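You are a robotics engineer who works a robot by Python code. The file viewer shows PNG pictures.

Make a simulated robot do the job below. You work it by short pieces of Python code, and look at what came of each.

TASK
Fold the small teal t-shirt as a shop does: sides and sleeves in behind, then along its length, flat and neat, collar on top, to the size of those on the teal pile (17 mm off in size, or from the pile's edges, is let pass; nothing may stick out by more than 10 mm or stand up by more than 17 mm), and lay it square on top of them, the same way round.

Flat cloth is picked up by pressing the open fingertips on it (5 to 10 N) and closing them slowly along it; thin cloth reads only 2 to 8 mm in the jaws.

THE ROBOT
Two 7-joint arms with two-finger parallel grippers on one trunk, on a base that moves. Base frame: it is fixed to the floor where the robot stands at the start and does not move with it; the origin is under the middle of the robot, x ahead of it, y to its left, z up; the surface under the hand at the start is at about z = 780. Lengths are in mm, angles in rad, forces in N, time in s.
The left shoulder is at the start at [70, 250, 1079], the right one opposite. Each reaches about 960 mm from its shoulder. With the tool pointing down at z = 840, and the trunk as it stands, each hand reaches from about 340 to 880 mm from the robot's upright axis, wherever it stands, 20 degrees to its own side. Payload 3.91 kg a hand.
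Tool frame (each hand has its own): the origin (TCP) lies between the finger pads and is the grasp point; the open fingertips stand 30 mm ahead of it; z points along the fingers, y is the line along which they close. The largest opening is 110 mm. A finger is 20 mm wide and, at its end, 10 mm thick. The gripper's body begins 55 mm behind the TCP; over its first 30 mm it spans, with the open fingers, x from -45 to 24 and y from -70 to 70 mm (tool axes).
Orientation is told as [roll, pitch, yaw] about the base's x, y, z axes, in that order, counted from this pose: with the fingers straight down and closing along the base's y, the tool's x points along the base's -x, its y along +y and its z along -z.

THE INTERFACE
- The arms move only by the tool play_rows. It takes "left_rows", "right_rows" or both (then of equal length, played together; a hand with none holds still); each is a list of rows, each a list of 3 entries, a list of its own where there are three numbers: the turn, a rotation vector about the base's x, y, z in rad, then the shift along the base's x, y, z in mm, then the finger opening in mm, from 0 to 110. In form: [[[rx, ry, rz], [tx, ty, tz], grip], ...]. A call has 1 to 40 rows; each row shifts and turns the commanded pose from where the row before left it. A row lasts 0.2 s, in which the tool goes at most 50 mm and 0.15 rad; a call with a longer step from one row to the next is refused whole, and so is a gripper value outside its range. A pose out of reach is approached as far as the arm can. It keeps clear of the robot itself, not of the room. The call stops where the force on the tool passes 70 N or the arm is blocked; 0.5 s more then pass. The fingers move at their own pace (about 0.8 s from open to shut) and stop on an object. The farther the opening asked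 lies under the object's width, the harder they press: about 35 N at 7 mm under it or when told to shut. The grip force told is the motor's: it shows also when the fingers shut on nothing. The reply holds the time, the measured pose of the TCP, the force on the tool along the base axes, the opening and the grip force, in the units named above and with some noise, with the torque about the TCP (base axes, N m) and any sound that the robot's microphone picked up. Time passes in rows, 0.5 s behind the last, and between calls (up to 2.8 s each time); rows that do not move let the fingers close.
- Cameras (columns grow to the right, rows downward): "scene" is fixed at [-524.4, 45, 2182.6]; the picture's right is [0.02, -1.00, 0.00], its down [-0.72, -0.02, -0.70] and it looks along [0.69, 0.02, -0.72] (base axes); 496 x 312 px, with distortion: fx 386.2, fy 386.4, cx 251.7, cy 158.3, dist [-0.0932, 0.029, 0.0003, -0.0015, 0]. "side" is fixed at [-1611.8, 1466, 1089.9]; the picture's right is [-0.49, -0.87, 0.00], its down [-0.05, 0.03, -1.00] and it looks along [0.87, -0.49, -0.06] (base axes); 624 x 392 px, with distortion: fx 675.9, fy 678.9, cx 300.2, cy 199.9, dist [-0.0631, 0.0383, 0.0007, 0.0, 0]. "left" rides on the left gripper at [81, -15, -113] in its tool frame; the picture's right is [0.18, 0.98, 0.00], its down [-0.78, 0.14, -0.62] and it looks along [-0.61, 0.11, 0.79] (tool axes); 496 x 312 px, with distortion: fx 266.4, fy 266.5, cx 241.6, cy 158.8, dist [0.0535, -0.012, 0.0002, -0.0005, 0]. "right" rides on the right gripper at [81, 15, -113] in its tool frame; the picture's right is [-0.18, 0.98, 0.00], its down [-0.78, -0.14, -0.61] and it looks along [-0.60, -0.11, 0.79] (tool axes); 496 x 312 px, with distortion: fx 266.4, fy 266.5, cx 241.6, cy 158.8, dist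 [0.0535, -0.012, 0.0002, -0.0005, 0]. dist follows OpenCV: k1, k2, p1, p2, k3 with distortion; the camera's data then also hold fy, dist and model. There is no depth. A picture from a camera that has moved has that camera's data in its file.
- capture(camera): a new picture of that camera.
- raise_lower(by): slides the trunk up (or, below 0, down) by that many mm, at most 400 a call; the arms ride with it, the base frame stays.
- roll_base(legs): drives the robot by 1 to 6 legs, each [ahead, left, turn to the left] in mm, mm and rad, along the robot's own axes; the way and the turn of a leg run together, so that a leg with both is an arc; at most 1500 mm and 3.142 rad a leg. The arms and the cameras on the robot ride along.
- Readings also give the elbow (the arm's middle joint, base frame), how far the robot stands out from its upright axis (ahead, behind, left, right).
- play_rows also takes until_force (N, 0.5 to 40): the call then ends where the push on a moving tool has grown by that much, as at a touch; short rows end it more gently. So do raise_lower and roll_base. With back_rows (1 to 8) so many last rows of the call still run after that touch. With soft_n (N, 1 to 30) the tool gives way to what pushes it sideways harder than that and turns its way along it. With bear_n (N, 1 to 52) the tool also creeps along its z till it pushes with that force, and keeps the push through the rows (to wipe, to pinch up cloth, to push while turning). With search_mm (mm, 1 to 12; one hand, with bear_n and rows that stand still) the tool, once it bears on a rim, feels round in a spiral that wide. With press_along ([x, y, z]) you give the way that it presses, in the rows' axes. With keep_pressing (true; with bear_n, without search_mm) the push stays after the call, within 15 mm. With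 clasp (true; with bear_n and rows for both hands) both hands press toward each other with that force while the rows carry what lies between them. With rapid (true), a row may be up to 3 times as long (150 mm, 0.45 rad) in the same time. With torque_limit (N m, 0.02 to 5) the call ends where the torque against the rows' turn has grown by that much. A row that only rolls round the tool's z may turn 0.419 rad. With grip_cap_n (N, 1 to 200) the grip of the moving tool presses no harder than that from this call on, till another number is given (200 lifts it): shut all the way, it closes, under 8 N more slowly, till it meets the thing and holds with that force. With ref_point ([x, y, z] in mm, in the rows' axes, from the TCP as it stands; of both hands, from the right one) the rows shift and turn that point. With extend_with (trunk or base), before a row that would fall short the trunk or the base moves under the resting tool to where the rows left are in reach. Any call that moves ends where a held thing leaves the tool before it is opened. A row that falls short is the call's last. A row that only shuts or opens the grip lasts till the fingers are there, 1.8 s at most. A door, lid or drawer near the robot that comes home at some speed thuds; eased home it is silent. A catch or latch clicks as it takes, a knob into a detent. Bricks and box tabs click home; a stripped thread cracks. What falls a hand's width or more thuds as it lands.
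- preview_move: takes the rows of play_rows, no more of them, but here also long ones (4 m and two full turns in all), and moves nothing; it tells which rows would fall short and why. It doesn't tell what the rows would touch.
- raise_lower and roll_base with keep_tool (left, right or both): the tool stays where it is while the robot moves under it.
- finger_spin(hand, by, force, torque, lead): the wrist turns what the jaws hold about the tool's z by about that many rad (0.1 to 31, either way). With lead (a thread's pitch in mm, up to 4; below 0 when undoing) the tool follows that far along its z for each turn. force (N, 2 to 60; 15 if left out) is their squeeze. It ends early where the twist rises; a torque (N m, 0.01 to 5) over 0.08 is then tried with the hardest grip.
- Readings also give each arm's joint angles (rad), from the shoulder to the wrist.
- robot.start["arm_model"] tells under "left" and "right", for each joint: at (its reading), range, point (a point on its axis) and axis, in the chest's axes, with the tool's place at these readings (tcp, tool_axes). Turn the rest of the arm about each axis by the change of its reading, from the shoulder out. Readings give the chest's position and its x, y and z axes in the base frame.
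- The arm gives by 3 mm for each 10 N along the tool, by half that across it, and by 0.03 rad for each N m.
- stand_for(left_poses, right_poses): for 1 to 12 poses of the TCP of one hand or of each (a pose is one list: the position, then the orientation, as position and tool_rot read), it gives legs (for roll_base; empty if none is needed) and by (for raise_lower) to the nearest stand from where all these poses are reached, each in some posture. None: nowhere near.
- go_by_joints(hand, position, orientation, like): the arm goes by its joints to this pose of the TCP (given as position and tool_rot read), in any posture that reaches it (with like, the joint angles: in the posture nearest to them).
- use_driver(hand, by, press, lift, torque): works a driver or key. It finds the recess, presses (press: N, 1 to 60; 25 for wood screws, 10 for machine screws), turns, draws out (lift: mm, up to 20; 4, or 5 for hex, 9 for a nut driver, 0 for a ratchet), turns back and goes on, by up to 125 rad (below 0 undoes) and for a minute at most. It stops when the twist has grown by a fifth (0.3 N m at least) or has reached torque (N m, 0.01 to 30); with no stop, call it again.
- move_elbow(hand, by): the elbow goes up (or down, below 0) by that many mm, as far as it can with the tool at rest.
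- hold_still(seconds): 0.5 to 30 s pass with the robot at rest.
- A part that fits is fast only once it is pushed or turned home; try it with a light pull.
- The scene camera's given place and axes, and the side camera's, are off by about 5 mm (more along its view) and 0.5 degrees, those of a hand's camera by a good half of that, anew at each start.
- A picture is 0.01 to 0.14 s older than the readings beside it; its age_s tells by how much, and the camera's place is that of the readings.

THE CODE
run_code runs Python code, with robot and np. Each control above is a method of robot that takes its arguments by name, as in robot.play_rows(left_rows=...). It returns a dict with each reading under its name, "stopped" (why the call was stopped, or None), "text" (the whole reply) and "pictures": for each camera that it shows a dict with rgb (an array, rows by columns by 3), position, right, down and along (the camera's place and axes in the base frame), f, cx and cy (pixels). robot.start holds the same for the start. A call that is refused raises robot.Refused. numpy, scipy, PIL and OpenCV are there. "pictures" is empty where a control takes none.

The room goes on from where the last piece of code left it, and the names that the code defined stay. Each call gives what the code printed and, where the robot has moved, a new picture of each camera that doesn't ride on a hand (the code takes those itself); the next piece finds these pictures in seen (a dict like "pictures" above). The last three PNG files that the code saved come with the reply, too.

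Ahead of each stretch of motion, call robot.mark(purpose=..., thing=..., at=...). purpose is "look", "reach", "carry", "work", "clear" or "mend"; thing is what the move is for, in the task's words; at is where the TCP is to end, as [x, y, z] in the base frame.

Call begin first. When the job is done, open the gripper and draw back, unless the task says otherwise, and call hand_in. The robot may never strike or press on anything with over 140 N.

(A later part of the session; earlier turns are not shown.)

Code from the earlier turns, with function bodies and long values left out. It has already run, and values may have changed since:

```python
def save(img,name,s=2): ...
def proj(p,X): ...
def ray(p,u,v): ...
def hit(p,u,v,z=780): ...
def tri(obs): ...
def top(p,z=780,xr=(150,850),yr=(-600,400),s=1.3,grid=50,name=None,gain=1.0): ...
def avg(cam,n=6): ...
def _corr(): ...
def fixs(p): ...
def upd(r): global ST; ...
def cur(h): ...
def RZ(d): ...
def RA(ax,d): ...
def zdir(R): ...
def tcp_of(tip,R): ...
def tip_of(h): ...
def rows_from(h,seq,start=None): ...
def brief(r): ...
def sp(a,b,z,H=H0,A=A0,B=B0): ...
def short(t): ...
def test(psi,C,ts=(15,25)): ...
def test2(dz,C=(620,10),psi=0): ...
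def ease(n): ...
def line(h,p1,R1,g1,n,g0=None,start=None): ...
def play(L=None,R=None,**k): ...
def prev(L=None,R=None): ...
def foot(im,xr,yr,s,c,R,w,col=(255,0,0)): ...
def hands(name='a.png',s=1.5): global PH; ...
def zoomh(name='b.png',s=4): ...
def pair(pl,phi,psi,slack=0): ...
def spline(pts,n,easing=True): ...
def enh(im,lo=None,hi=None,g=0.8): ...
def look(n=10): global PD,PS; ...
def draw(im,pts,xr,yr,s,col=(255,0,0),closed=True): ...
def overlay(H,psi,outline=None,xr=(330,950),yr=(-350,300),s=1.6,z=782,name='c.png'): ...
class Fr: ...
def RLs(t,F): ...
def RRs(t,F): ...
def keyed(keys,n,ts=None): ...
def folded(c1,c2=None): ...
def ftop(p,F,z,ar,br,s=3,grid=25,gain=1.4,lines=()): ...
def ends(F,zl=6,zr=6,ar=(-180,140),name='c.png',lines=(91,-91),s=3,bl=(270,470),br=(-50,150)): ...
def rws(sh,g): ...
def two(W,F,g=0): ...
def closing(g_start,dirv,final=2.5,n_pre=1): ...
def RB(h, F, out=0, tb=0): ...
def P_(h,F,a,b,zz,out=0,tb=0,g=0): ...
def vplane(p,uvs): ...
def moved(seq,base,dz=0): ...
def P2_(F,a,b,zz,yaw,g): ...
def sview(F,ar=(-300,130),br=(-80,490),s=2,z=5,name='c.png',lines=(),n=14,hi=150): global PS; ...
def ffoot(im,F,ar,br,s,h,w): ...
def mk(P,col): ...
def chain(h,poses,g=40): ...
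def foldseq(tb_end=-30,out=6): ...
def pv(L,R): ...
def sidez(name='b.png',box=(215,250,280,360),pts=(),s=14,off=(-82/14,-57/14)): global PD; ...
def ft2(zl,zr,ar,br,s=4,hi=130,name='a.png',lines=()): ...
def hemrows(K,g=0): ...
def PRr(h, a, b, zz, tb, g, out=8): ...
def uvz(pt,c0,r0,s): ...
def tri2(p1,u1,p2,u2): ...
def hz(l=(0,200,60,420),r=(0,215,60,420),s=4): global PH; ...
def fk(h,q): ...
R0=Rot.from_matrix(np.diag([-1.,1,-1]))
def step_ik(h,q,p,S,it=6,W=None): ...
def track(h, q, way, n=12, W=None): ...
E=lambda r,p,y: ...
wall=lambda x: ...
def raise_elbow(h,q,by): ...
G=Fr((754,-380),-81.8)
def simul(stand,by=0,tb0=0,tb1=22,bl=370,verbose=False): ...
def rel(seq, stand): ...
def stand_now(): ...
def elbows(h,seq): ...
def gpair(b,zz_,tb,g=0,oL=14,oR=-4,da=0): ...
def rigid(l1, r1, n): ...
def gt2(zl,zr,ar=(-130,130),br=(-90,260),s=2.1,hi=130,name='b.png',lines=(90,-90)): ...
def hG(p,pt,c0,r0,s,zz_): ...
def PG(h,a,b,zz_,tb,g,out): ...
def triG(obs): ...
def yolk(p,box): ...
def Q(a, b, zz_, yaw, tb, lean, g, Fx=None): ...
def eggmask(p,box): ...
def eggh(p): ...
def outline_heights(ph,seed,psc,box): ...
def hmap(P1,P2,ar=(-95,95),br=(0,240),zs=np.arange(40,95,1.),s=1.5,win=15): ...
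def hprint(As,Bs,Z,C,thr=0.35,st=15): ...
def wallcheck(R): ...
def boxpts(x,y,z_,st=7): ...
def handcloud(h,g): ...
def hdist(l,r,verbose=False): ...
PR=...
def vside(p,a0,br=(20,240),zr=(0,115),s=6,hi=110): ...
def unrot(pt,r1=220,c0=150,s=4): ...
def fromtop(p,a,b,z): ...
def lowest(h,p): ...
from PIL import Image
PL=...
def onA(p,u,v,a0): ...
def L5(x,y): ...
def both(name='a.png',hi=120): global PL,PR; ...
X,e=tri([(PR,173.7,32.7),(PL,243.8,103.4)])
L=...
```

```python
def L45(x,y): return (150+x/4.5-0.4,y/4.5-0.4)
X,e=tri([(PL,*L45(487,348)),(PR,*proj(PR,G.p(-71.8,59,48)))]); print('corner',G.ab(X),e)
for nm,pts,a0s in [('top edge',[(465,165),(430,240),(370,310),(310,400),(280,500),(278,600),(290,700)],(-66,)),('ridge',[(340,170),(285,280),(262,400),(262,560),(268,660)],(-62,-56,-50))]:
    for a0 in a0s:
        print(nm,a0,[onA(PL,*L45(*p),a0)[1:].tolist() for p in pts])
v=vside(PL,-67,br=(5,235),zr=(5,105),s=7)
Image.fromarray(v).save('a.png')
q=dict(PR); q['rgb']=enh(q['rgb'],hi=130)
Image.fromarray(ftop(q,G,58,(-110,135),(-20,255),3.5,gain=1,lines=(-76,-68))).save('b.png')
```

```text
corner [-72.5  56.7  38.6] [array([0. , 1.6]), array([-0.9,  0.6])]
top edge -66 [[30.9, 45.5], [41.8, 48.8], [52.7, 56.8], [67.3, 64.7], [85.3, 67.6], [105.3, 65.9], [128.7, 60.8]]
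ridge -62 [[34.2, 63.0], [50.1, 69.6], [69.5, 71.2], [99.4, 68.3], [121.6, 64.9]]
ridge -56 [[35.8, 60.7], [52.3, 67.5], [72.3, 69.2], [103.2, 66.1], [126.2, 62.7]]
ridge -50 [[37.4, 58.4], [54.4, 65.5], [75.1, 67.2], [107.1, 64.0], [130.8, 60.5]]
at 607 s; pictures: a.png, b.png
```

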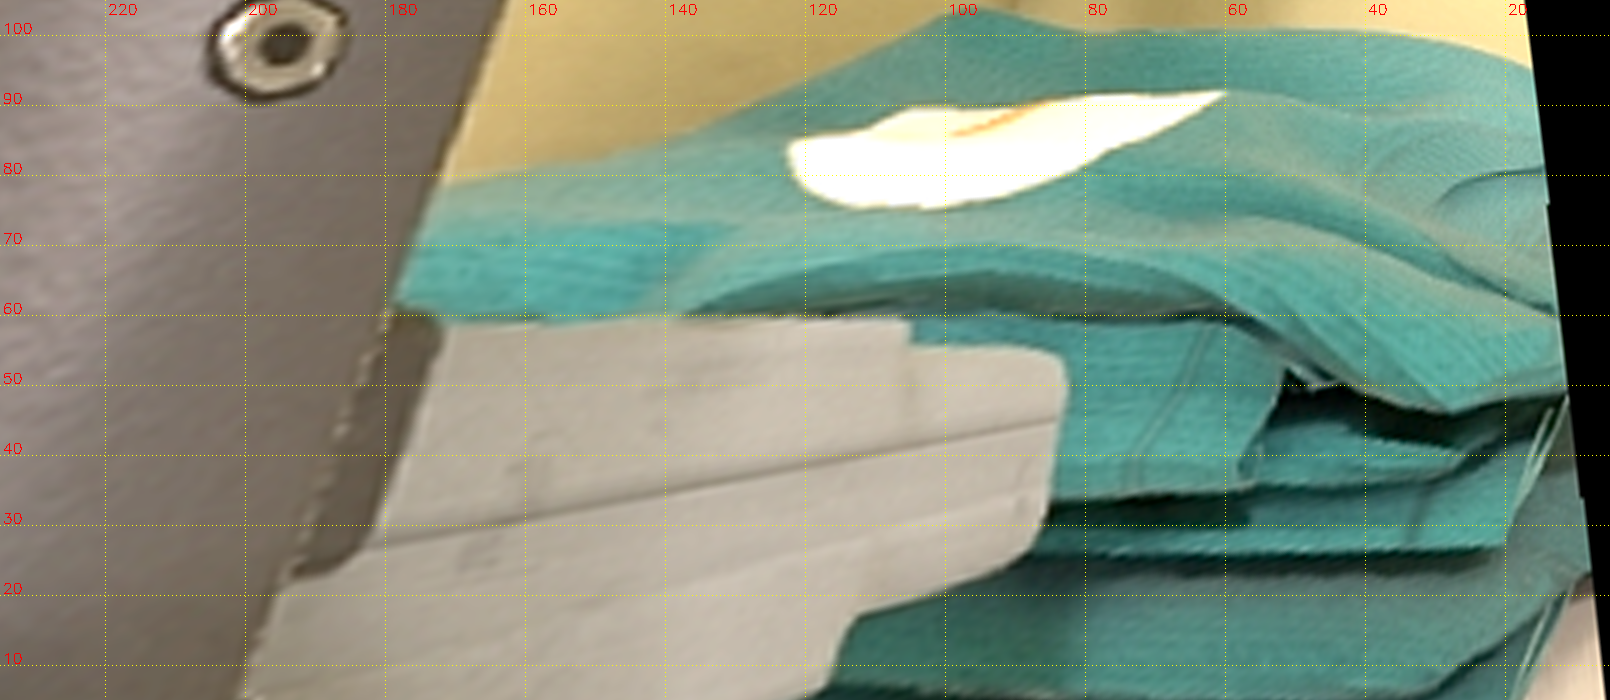

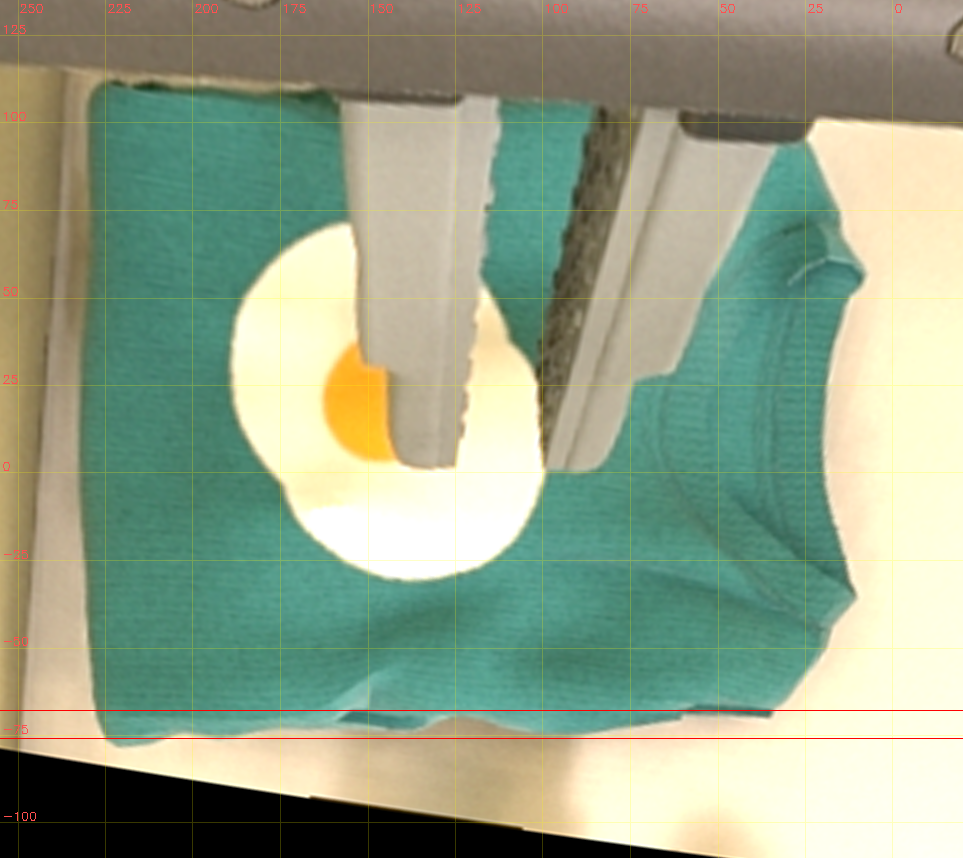

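```python
P1=PR
R=[Q(*k) for k in keyed([[-8,108,182,360,8,20,12],[66,102,182,360,13,17,12]],6)]
wallcheck(R)
if prev(R=R):
    robot.mark(purpose='look',thing='teal t-shirt on the pile (final measure)',at=R[-1][0].tolist())
    r=play(R=R); P2=avg('right')
    As,Bs,Z,C=hmap(P1,P2,ar=(-95,125))
    bs=np.arange(225,10,-12); print('     '+' '.join('%3d'%b for b in bs))
    for a in np.arange(108,-80,-10):
        i=np.argmin(abs(As-a)); print('%4d '%a+' '.join(('%3d'%Z[i,j] if C[i,j]>0.35 else '  .') for j in [np.argmin(abs(Bs-b)) for b in bs]))
    q=dict(P2); q['rgb']=enh(q['rgb'],hi=130)
    Image.fromarray(np.hstack([ftop(q,G,z,(-100,150),(-20,255),3.3,gain=1,lines=(-76,110,116)) for z in (42,57)])).save('b.png')
    Image.fromarray(q['rgb']).resize((1488,936),Image.LANCZOS).save('a.png')
```

```text
elbow clear 71 cam clear 153 wrist clear 16 err 0.0
every row is in reach
stopped: None clock 608.1
left [803.1, -236.4, 855.1] [-68.5  -0.2   8.1] F [0.0, 0.0, -1.1] w 0.0 gf 27.8
right [858.7, -441.0, 989.1] [ 13.6  16.7 -77.9] F [0.0, 0.2, 0.4] w 12.2 gf 0.1
     225 213 201 189 177 165 153 141 129 117 105  93  81  69  57  45  33  21
 108  66  59  57  53  51  53   .   .   .  69   .   .   .   .   .   .   .   .
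  98  66  66  58  54  54  62   .   .   .   .   .   .   .   .   .   .   .  41
  88  66  71  70  66  62   .   .   .   .   .   .   .   .   .   .   .   .  44
  78  61  70  66  61  56  55   .   .   .   .   .   .   .   .   .   .  47  46
  68  58  68  65  50  54  54   .   .   .   .   .   .   .   .   .   .  47  50
  58  54  67  41  54  54  56   .   .   .  56  55   .   .   .   .   .  46  51
  48  55  65  42  59  55  64   .   .  57  57  58   .   .   .  53  48  42  41
  38  60  63  60  62  62  55  59   .   .  61  65   .   .   .  52  50  41  41
  28  60  60  59  63  64  58  61   .   .  65  68  68   .   .  52  51  41  41
  18  60  60  60  63  64  62  65   .   .   .  54  48   .  54  51  43  41  40
   8  60  60  61  64  64  63  64   .   .   .  40  40   .  53  50  44  41  41
  -2  59  61  62  64  65  67  64   .   .  40  46  46   .  56  51  50  42  40
 -12   .   .   .  65  67   .   .   .   .   .  58  67  64  59  53  50  49  40
 -22   .   .   .   .   .   .   .   .   .   .  57  66  64  62  59  53  50  47
 -32   .   .   .   .   .   .   .   .   .   .   .   .   .   .   .  54  51  49
 -42   .   .   .   .   .   .   .   .   .   .   .   .   .   .   .   .   .   .
 -52   .   .   .   .   .   .   .   .   .   .   .   .   .   .   .   .   .   .
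 -62   .   .   .   .   .   .   .   .   .   .   .   .   .   .   .   .   .   .
 -72   .   .   .   .   .   .   .   .   .   .   .   .   .   .   .   .   .   .
at 608 s; pictures: scene, side, b.png, a.png
```

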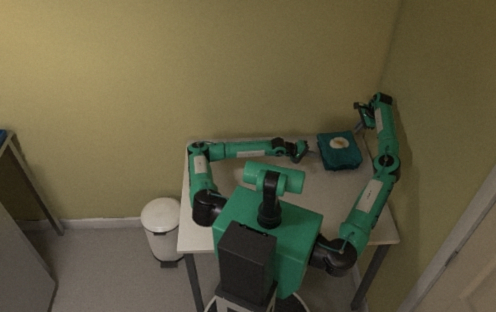

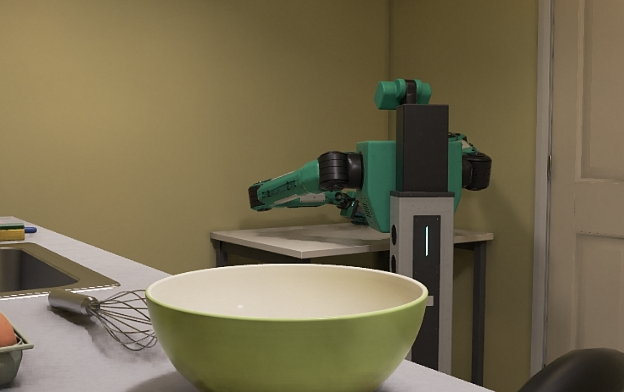

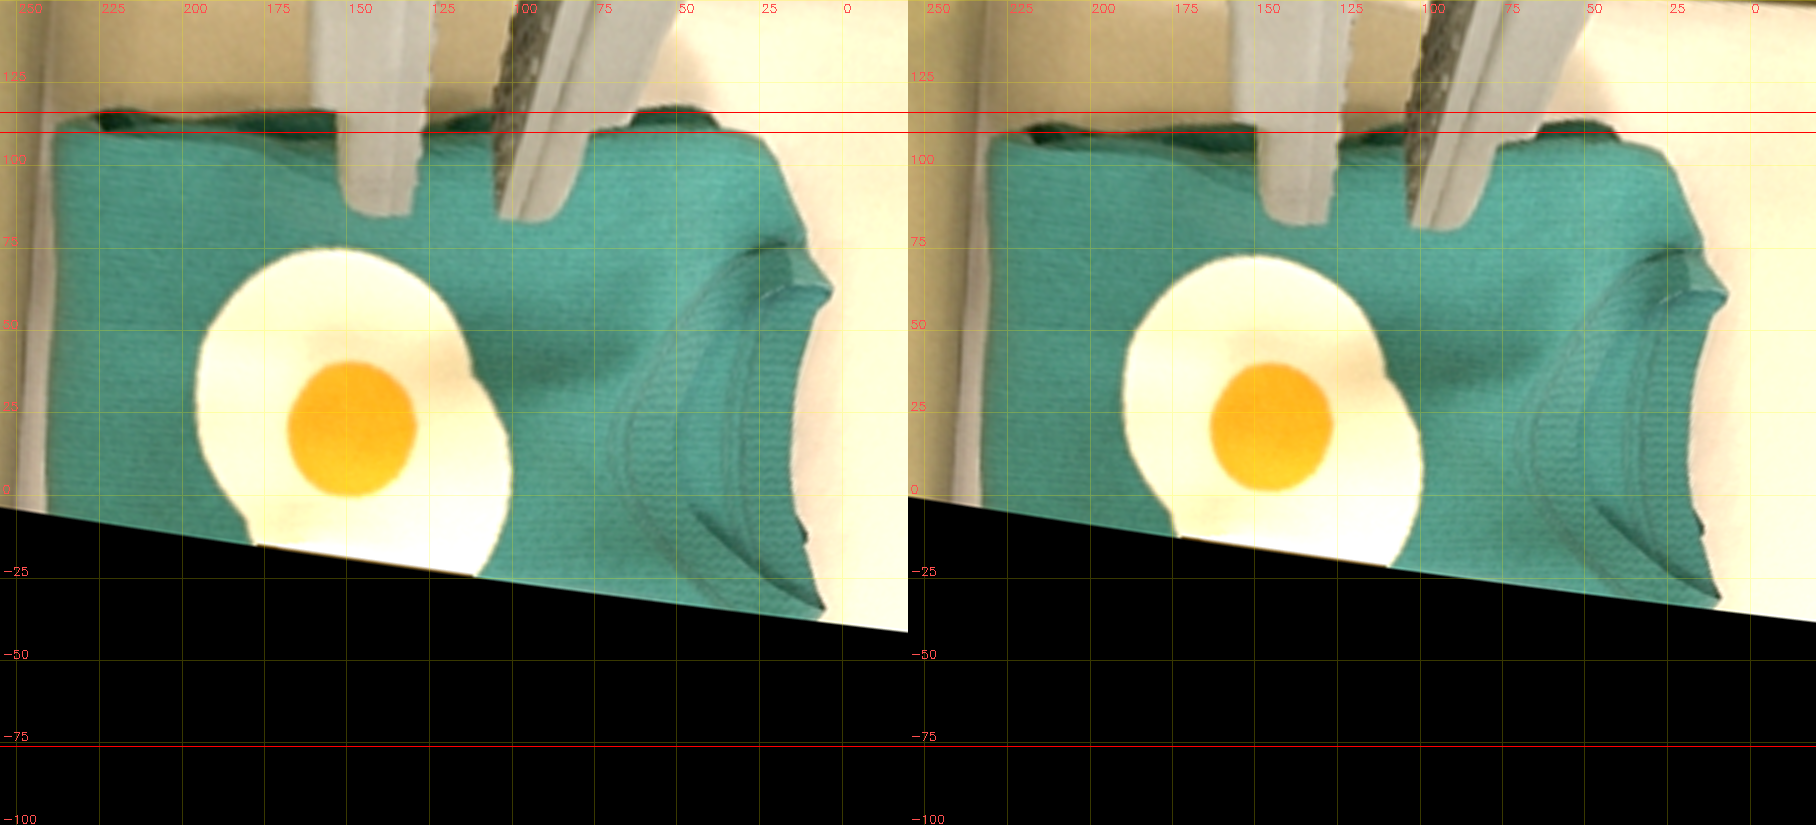

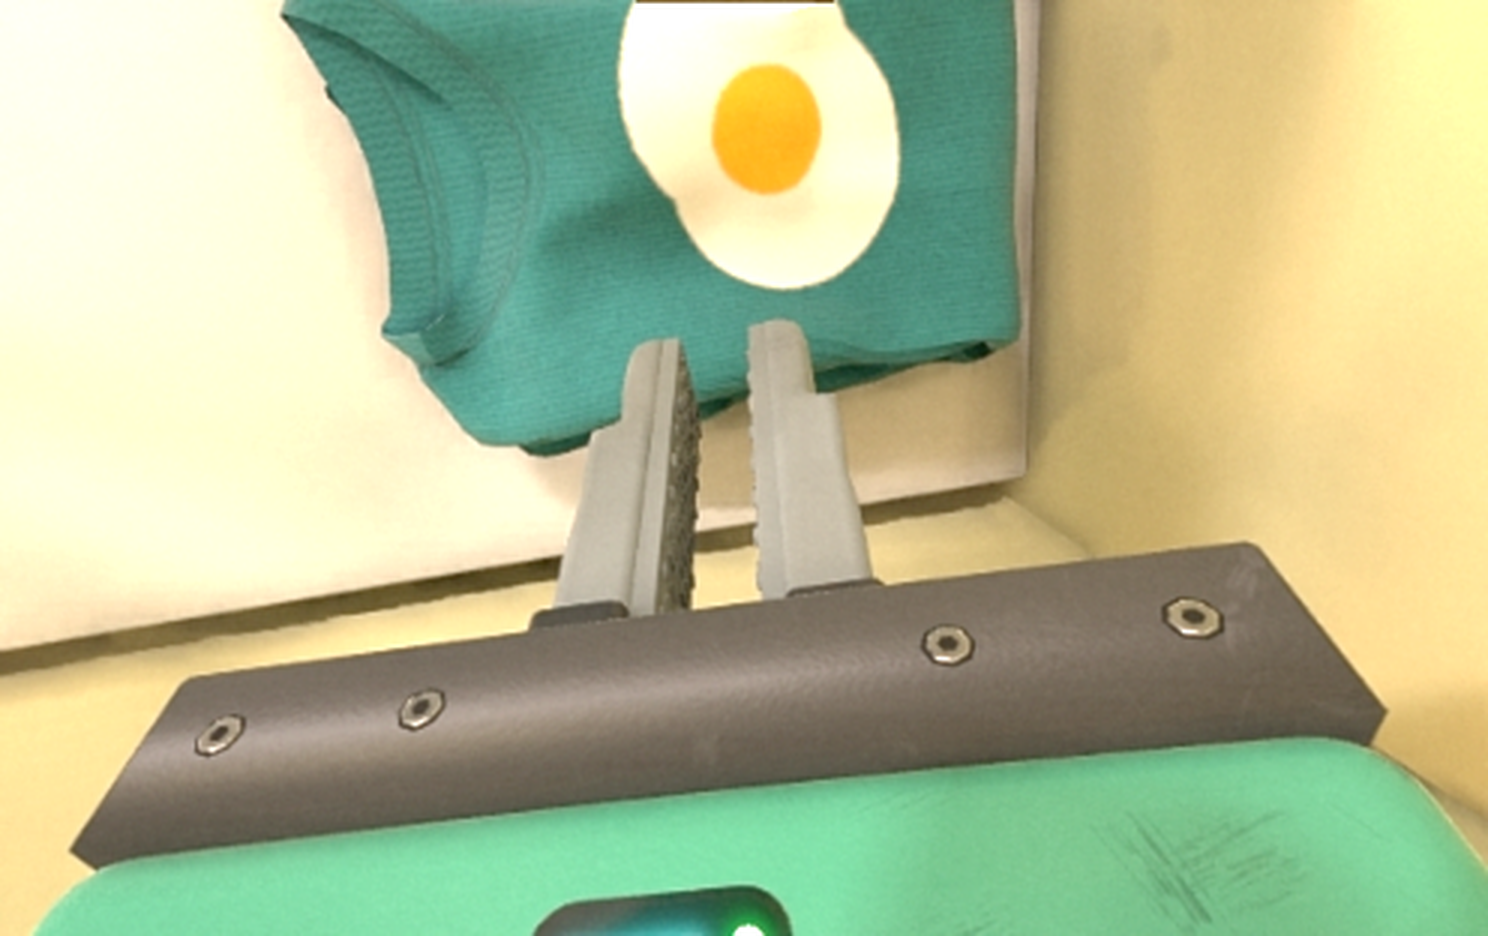

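```python
for a0 in (105,90,60):
    print(a0,[onA(PL,*L45(*p),a0)[1:].tolist() for p in [(110,30),(85,150),(80,300),(80,470),(58,570),(100,650),(150,730)]])
L=[Q(*k) for k in keyed([[-108,70,64,90,0,-68,0],[-135,100,84,90,0,-68,30],[-170,135,100,90,0,-68,70]],7)]
print([round(lowest('left',p)) for p in L]); print([np.round(x[2]).tolist() for x in elbows('left',L)][::3])
if prev(L=L):
    robot.mark(purpose='clear',thing='teal t-shirt (left hand opens and draws back)',at=L[-1][0].tolist())
    r=play(L=L); PL=avg('left',10)
    Image.fromarray(enh(PL['rgb'],hi=110)[0:210,120:380]).resize((1300,1050),Image.LANCZOS).save('a.png')
    Image.fromarray(vside(PL,-73,br=(45,265),zr=(-5,95),s=7)).save('b.png')
```

```text
105 [[51.7, 63.5], [79.4, 69.8], [118.6, 71.2], [170.9, 70.9], [206.8, 77.7], [240.2, 64.0], [278.0, 45.4]]
90 [[48.9, 66.4], [75.4, 72.4], [112.9, 73.7], [162.9, 73.5], [197.2, 80.0], [229.1, 66.8], [265.3, 49.1]]
60 [[43.3, 72.2], [67.3, 77.6], [101.4, 78.8], [146.7, 78.6], [177.9, 84.5], [206.9, 72.6], [239.7, 56.4]]
[35, 41, 48, 54, 55, 54, 53]
[[703.0, 308.0, 943.0], [699.0, 333.0, 954.0], [692.0, 354.0, 953.0]]
every row is in reach
stopped: None clock 610.0
left [858.9, -164.0, 891.5] [-67.5  -0.1   8.1] F [0.3, 0.3, -1.0] w 69.9 gf 0.1
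right [859.0, -441.0, 989.3] [ 13.6  16.7 -77.9] F [0.0, 0.1, 0.4] w 12.2 gf 0.1
at 610 s; pictures: scene, side, a.png, b.png
```

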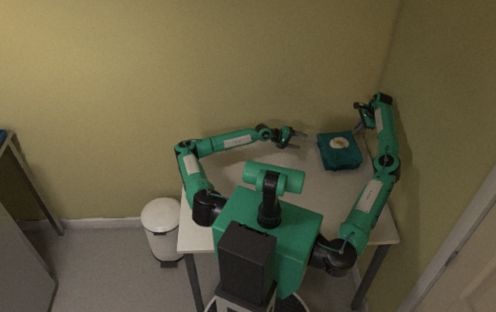

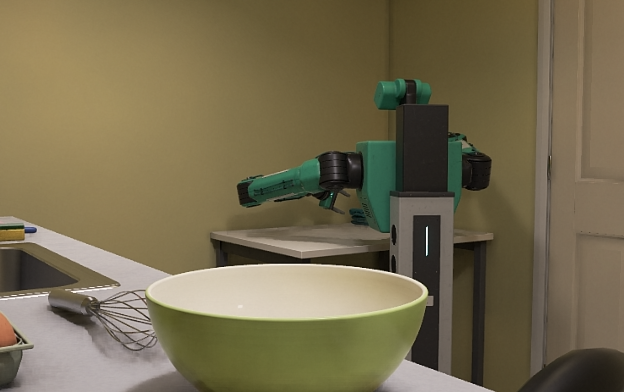

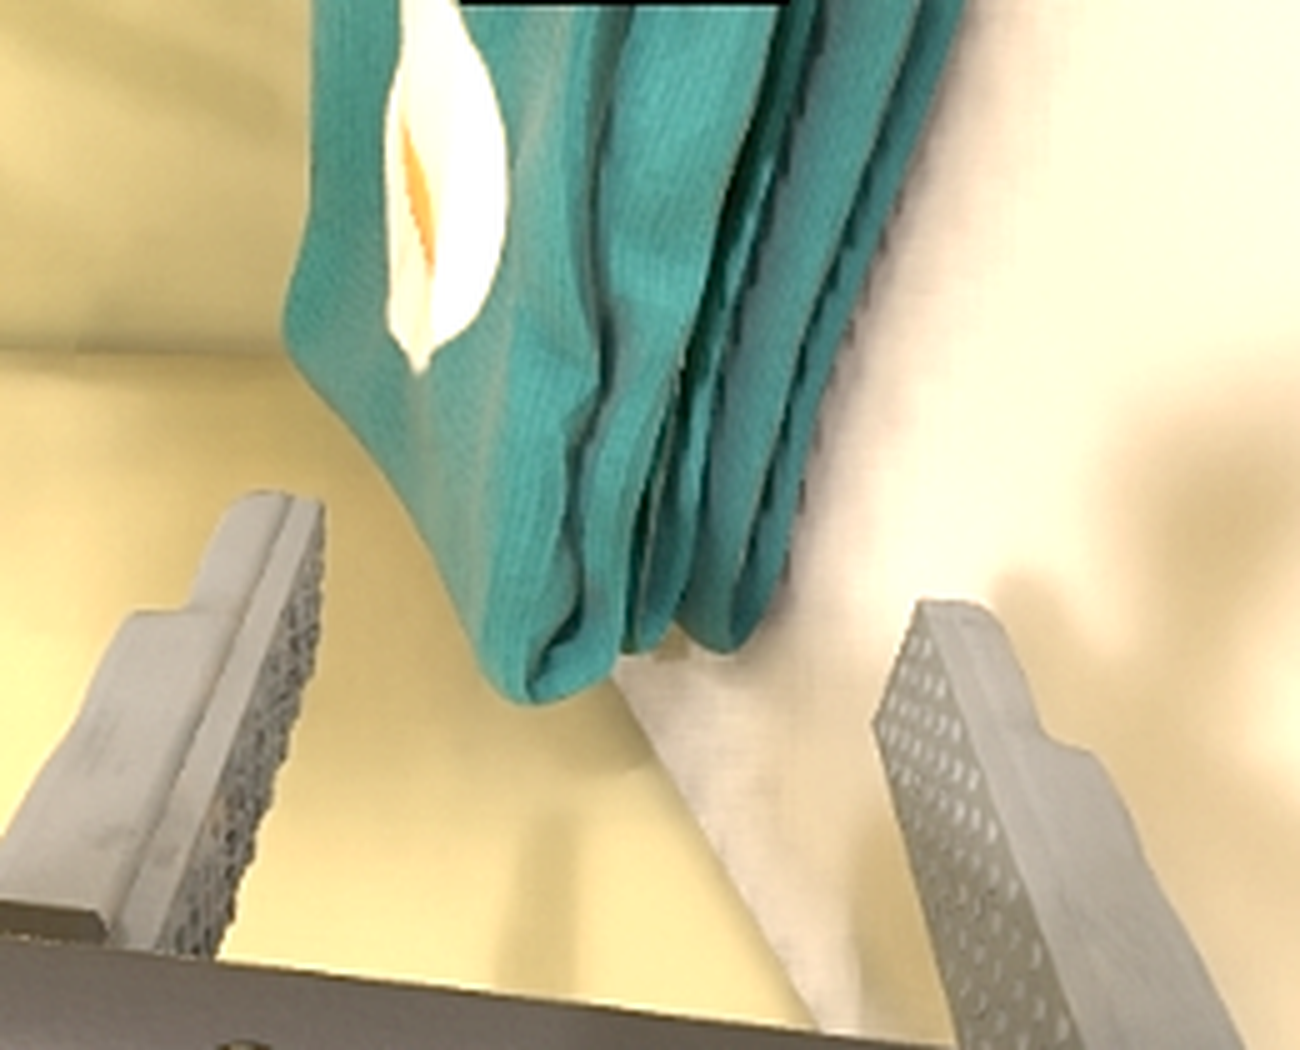

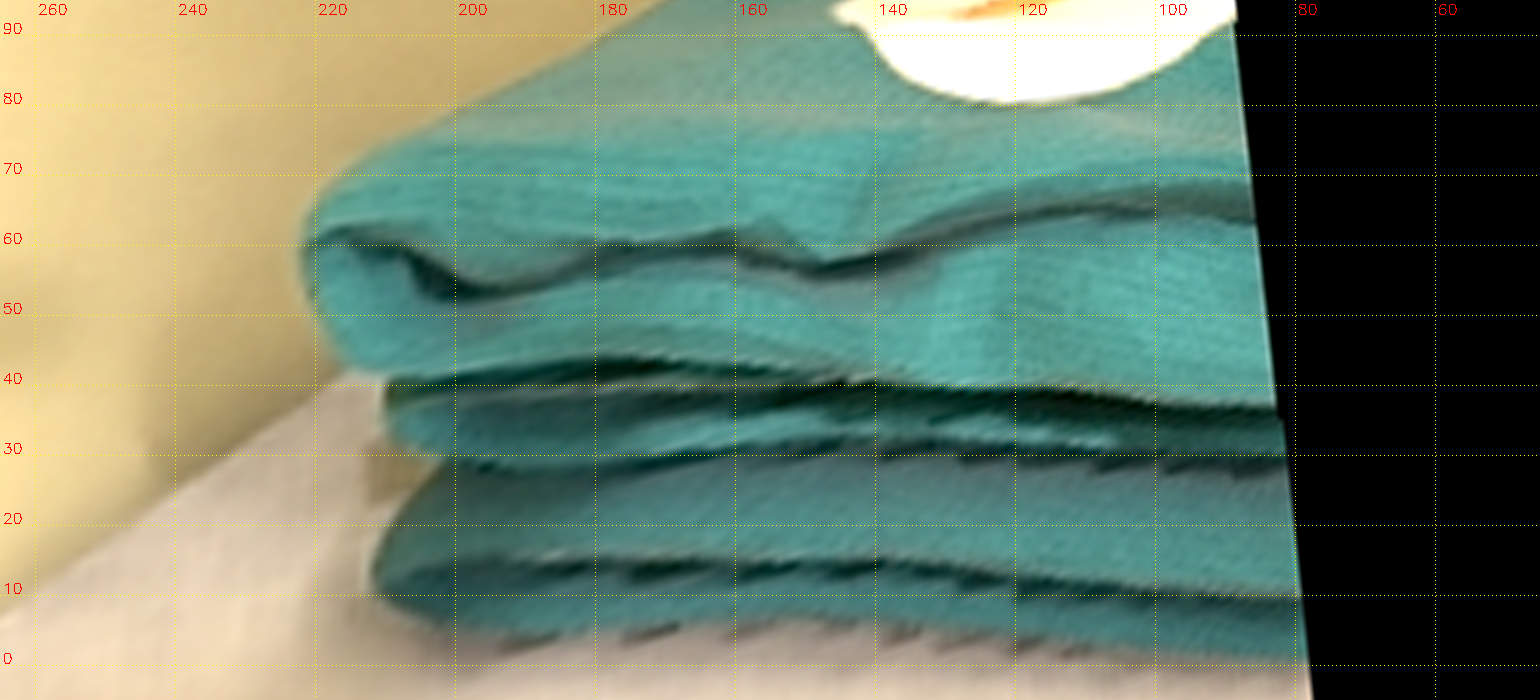

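```python
def L5b(x,y): return (120+x/5-0.4,y/5-0.4)
for a0 in (115,105,90,75,60):
    print(a0,[onA(PL,*L5b(*p),a0)[1:].tolist() for p in [(311,20),(309,120),(305,220),(290,285),(282,330),(295,365),(340,415),(400,500)]])
# egg yolk as a check
rgb=PL['rgb'].astype(float); m=(rgb[...,0]>1.9*rgb[...,2])&(rgb[...,0]>110); m[:, :190]=0; m[:,215:]=0; m[70:]=0
vs,us=np.nonzero(m); print(len(us),us.mean(),vs.mean())
rg=P2['rgb'].astype(float); m2=(rg[...,0]>2.2*rg[...,2])&(rg[...,0]>110); m2[80:]=0; m2[:,:225]=0; m2[:,290:]=0
v2,u2=np.nonzero(m2); print(len(u2),u2.mean(),v2.mean())
X,e=tri([(PL,us.mean(),vs.mean()),(P2,u2.mean(),v2.mean())]); print('yolk',G.ab(X),e)
print(G.ab(PL['position']))
Image.fromarray(enh(P2['rgb'],hi=90)[70:150,240:360]).resize((1440,960),Image.LANCZOS).save('a.png')
Image.fromarray(vside(PL,100,br=(85,285),zr=(25,105),s=7)).save('b.png')
```

```text
115 [[126.5, 69.6], [151.3, 69.8], [178.0, 70.1], [197.2, 74.0], [210.8, 76.2], [221.5, 71.7], [238.1, 56.6], [268.7, 34.3]]
105 [[124.7, 72.0], [148.9, 72.2], [174.9, 72.5], [193.7, 76.2], [207.0, 78.4], [217.4, 74.0], [233.6, 59.3], [263.5, 37.5]]
90 [[122.1, 75.6], [145.4, 75.7], [170.4, 76.0], [188.5, 79.6], [201.3, 81.7], [211.3, 77.5], [226.9, 63.3], [255.7, 42.3]]
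75 [[119.4, 79.1], [141.8, 79.3], [165.9, 79.5], [183.3, 83.0], [195.6, 85.1], [205.2, 80.9], [220.2, 67.3], [247.9, 47.1]]
60 [[116.8, 82.7], [138.3, 82.8], [161.4, 83.1], [178.1, 86.4], [189.9, 88.4], [199.1, 84.4], [213.5, 71.3], [240.0, 52.0]]
92 203.17391304347825 37.47826086956522
1304 254.96472392638037 42.530674846625764
yolk [ 20.5 141.9  66.6] [array([-0.2,  0.7]), array([-0.8,  0.3])]
[-298.    53.7  167.4]
at 610 s; pictures: a.png, b.png
```

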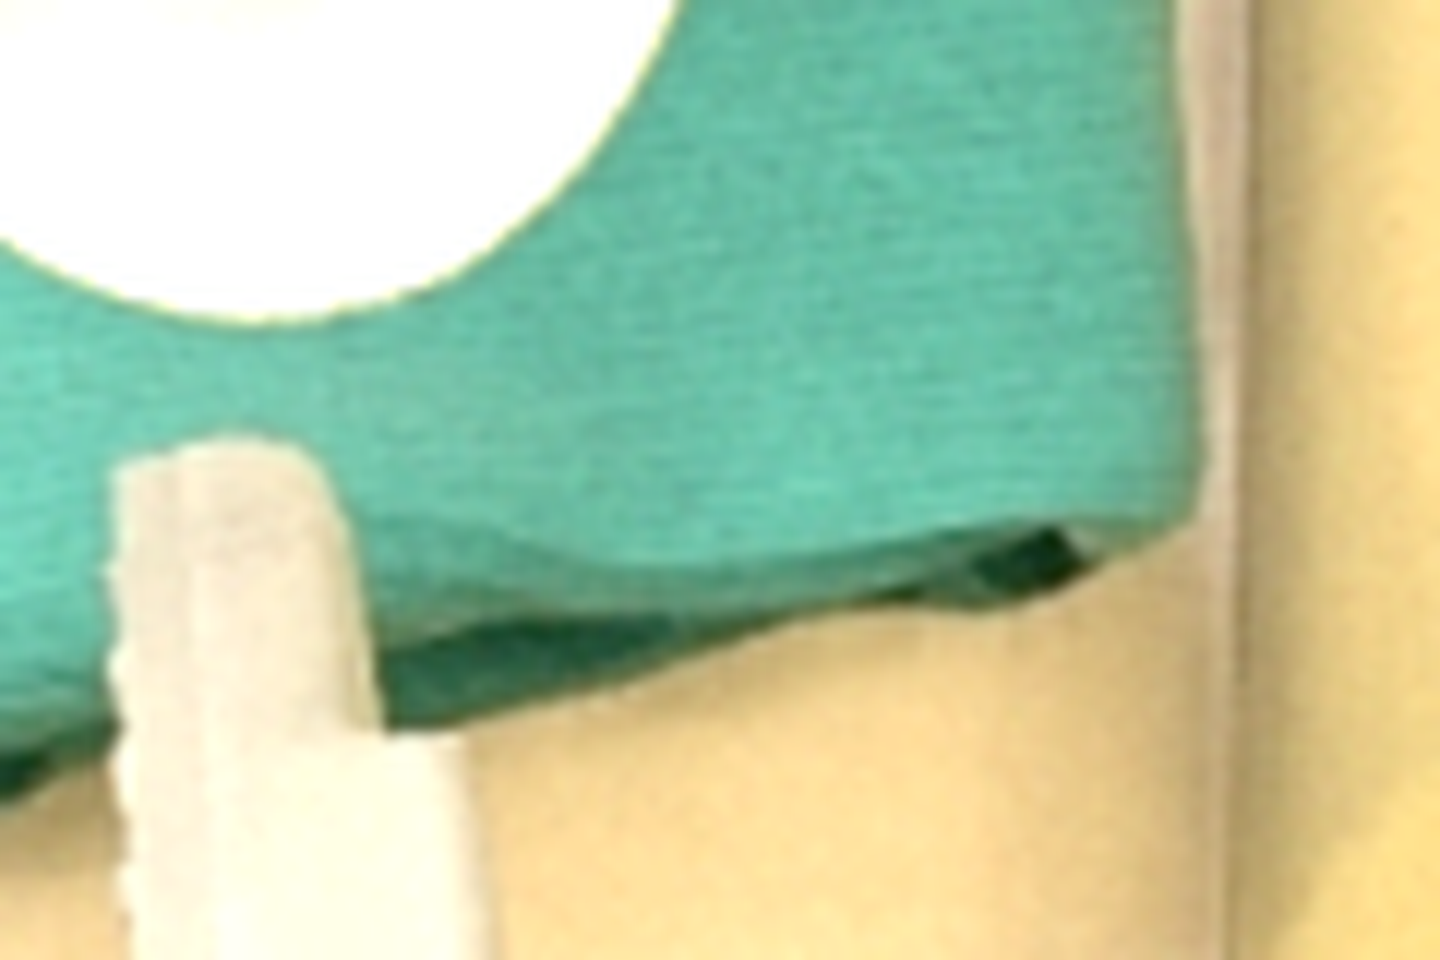

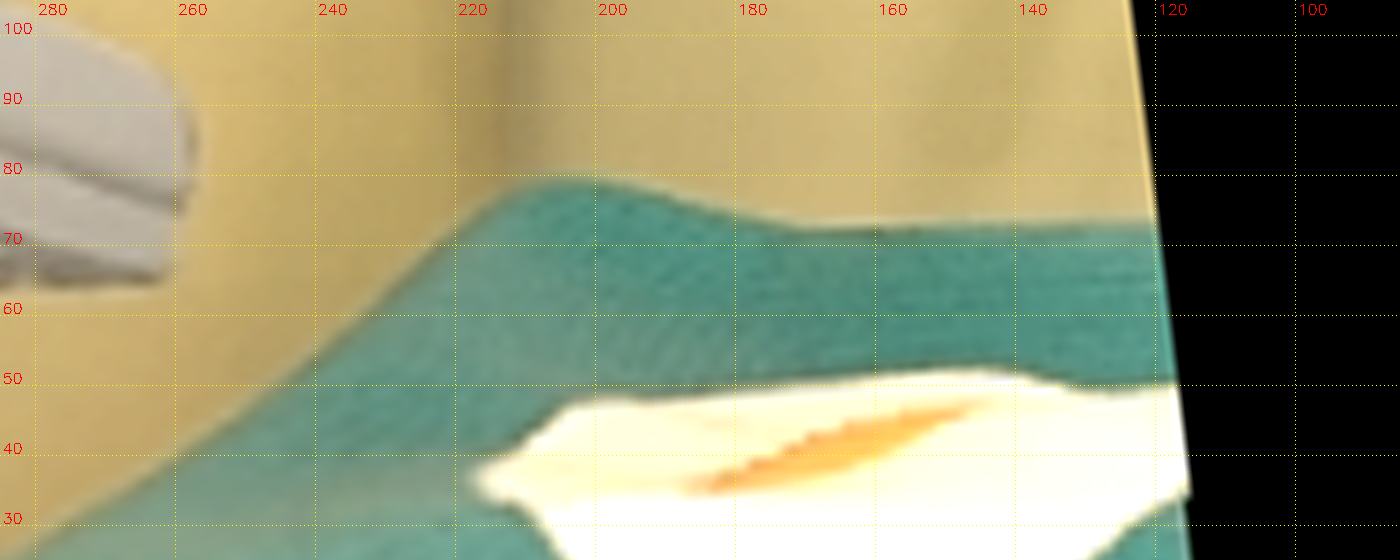

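```python
R=[Q(*k) for k in keyed([[66,102,182,360,13,17,12],[86,180,135,360,17,10,0],[95,208,90,360,19,5,0]],8)]
R2=[Q(*k) for k in keyed([[95,208,90,360,19,5,0],[95,209,62,360,19,5,0]],5)]
wallcheck(R+R2); prev(R=R+R2)
def farclear(p):
    return max(float(np.array([G.ab(x) for x in (p[0]+(p[1]*R0).apply(v))])[:,1].max()) for v in handcloud('right',p[2]).values())
print([round(farclear(p)) for p in (R[3],R[-1],R2[-1])])
print([np.round(G.ab(np.array([1000+0.07*0,y,780]))).tolist() for y in (-450,)])
```

```text
elbow clear 100 cam clear 154 wrist clear 18 err 192.8
right hand would fall short: row 2, 3, 4, 5, 7 (row 2: the arm is stretched; short by 13.0 mm and 0.017 rad; no clear posture reaches the last pose from here; it does with the base 100.0 mm ahead and 0.0 to the left)
[225, 248, 249]
[[104.0, 234.0, 0.0]]
at 610 s; pictures: scene, side
```

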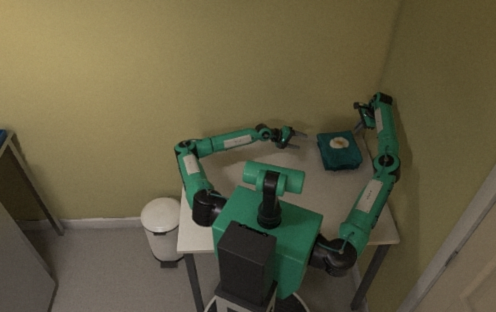

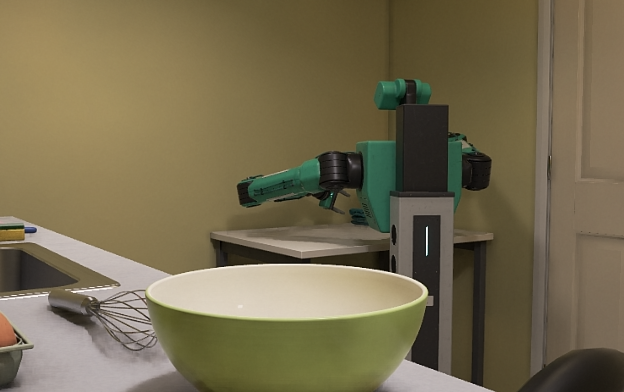

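```python
for tb in (28,33,38,44):
  for ln in (0,):
    R=[Q(*k) for k in keyed([[66,102,182,360,13,17,12],[84,170,135,360,tb-4,7,0],[95,210,92,360,tb,ln,0]],8)]
    R2=[Q(*k) for k in keyed([[95,210,92,360,tb,ln,0],[95,212,62,360,tb,ln,0]],5)]
    print(tb,ln); wallcheck(R+R2); prev(R=R+R2); print([round(farclear(p)) for p in (R[3],R[-1],R2[-1])], round(lowest('right',R2[-1])))
```

```text
28 0
elbow clear 74 cam clear 155 wrist clear 20 err 1548.6
right hand would fall short: row 7, 11 (row 7: the arm is stretched; short by 5.0 mm and 0.017 rad; no clear posture reaches the last pose from here; it does with the base 100.0 mm ahead and 0.0 to the left; it does with the tool turned by [0.07, -0.524, 0.0] rad about the base axes)
[202, 232, 234] 54
33 0
elbow clear 59 cam clear 155 wrist clear 20 err 0.0
every row is in reach
[193, 223, 225] 53
38 0
elbow clear 38 cam clear 155 wrist clear 19 err 0.0
every row is in reach
[184, 223, 225] 52
44 0
elbow clear 18 cam clear 155 wrist clear 19 err 0.0
every row is in reach
[183, 222, 224] 51
at 610 s; pictures: scene, side
```

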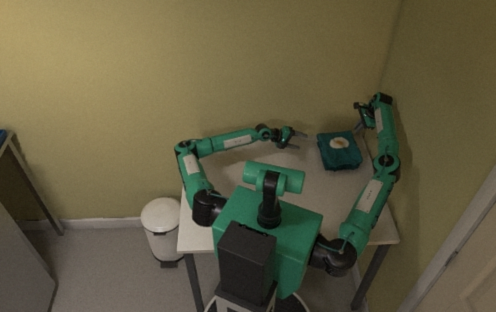

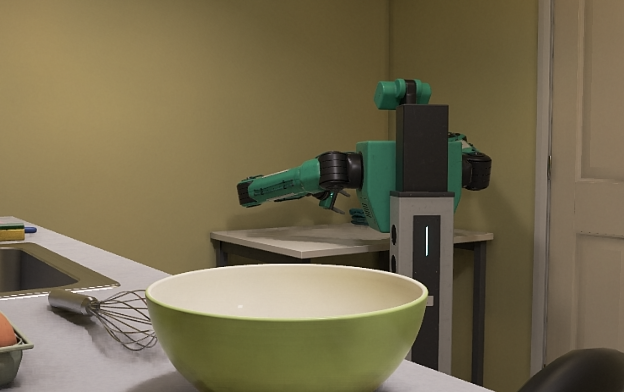

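```python
R=[Q(*k) for k in keyed([[66,102,182,360,13,17,12],[84,170,137,360,30,7,0],[96,214,94,360,35,0,0]],8)]
wallcheck(R)
if prev(R=R):
    robot.mark(purpose='reach',thing='teal t-shirt (far right corner, to pat it flat)',at=R[-1][0].tolist())
    r=play(R=R)
    def two_(name='a.png'):
        global PL,PR
        PL=avg('left',8);PR=avg('right',8)
        a=vside(PL,100,br=(115,275),zr=(35,125),s=6)
        q=dict(PR); q['rgb']=enh(q['rgb'],hi=100)
        b=np.array(Image.fromarray(q['rgb'][0:200,70:426]).resize((961,540),Image.LANCZOS))
        h=min(a.shape[0],b.shape[0]); Image.fromarray(np.hstack([a[:h],b[:h]])).save(name)
        print('tip R',G.ab(tip_of('right')))
    two_()
```

```text
elbow clear 54 cam clear 155 wrist clear 20 err 0.0
every row is in reach
stopped: None clock 612.3
left [859.2, -164.4, 891.6] [-67.5  -0.1   8.2] F [0.6, 0.1, -0.8] w 69.9 gf 0.0
right [962.4, -446.7, 898.6] [ 35.1   0.1 -81.6] F [-0.1, -0.2, 0.5] w 0.0 gf 26.1
tip R [ 95.6 214.   94.1]
at 612 s; pictures: scene, side, a.png
```

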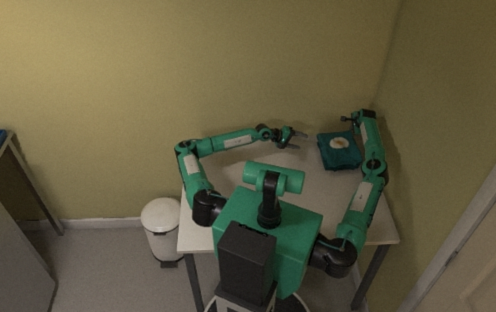

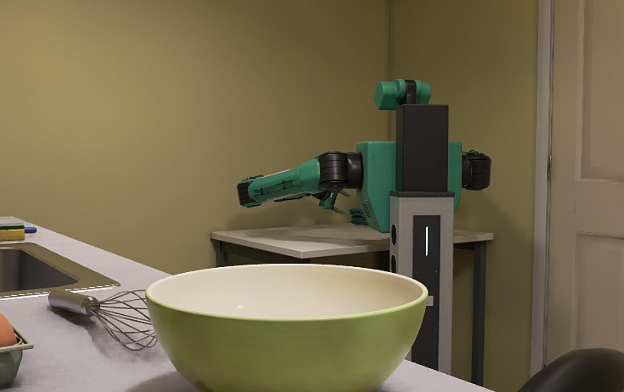

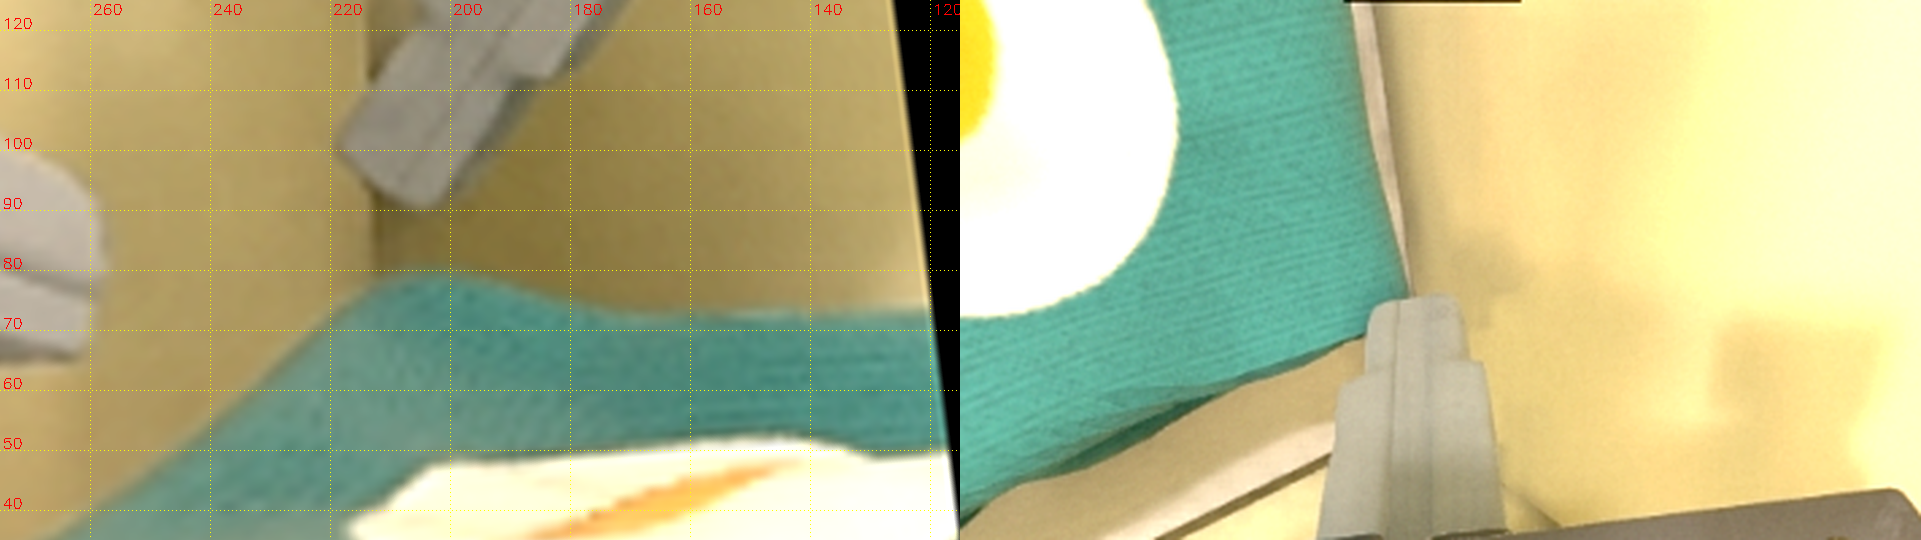

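```python
R=[Q(*k) for k in keyed([[96,214,94,360,35,0,0],[98,215,78,360,35,0,0],[98,215,64,360,35,0,0]],5)]
if prev(R=R):
    robot.mark(purpose='work',thing='teal t-shirt (pat the far right corner flat)',at=R[-1][0].tolist())
    r=play(R=R)
    r=upd(robot.play_rows(right_rows=[rws([0,0,0],0)]*6,bear_n=7,press_along=[0,0,-1])); brief(r)
    two_()
```

```text
every row is in reach
stopped: None clock 614.3
left [859.3, -164.4, 891.5] [-67.5  -0.1   8.2] F [0.6, 0.3, -0.9] w 69.9 gf 0.1
right [963.7, -448.9, 869.3] [ 34.9  -0.4 -82.1] F [0.3, 0.1, 0.5] w 0.0 gf 26.6
stopped: None clock 616.0
left [859.2, -164.1, 891.7] [-67.5  -0.2   8.2] F [0.6, 0.2, -0.7] w 69.9 gf 0.0
right [963.5, -449.2, 856.8] [ 35.   -0.3 -82.1] F [-0.2, -0.6, 4.3] w 0.0 gf 26.4
tip R [ 98.6 214.7  52.2]
at 617 s; pictures: scene, side, a.png
```

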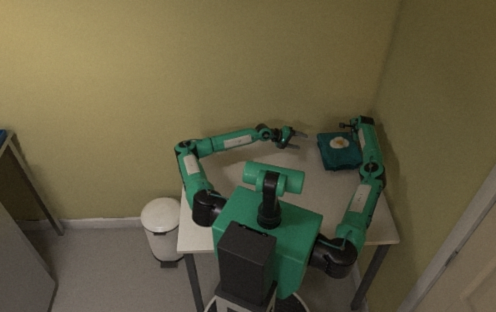

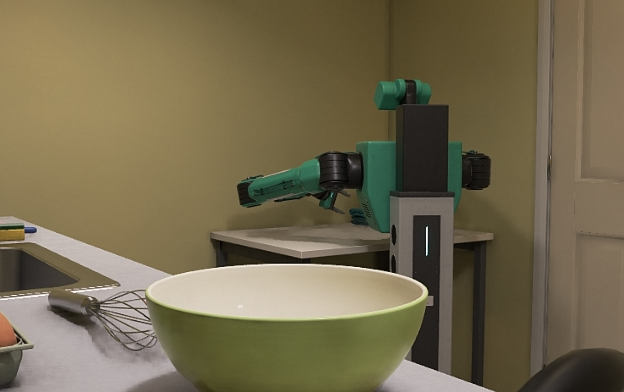

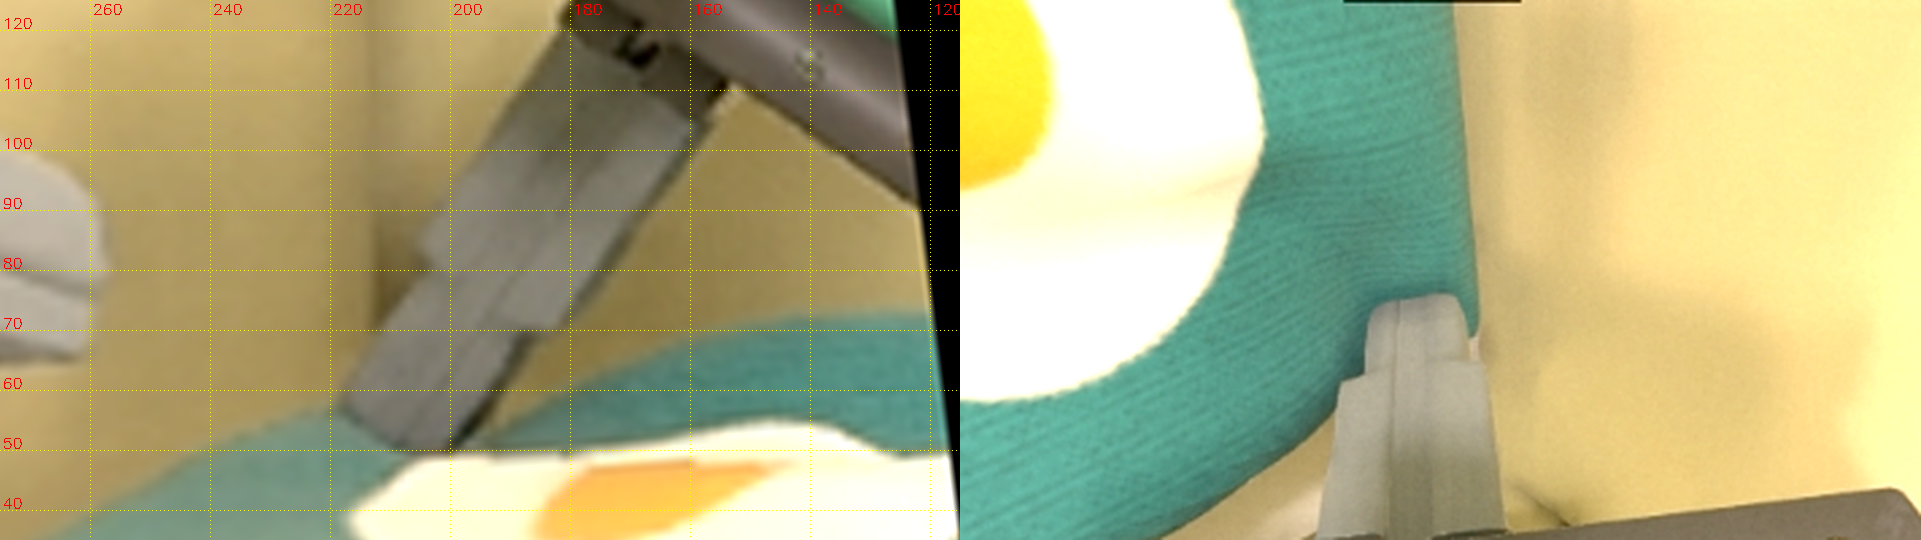

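```python
R=[Q(*k) for k in keyed([[98,215,53,360,35,0,0],[98,214,80,360,35,0,0],[90,195,125,360,33,4,0]],7)]
if prev(R=R):
    robot.mark(purpose='clear',thing='teal t-shirt (right fingers up from the corner)',at=R[-1][0].tolist())
    r=play(R=R); two_()
    Image.fromarray(enh(PL['rgb'],hi=110)[0:170,140:340]).resize((1200,1020),Image.LANCZOS).save('b.png')
    q=dict(PR); q['rgb']=enh(q['rgb'],hi=110)
    Image.fromarray(np.hstack([ftop(q,G,z,(-10,150),(20,255),3.8,gain=1,lines=(110,116)) for z in (45,65)])).save('c.png')
```

```text
every row is in reach
stopped: None clock 618.7
left [859.5, -164.7, 891.2] [-67.5  -0.1   8.2] F [0.8, -0.1, -1.1] w 69.9 gf 0.2
right [943.8, -445.7, 928.7] [ 33.    3.6 -79.7] F [0.1, -0.2, 0.4] w 0.0 gf 26.6
tip R [ 89.9 194.8 123.6]
at 619 s; pictures: scene, side, a.png, b.png, c.png
```

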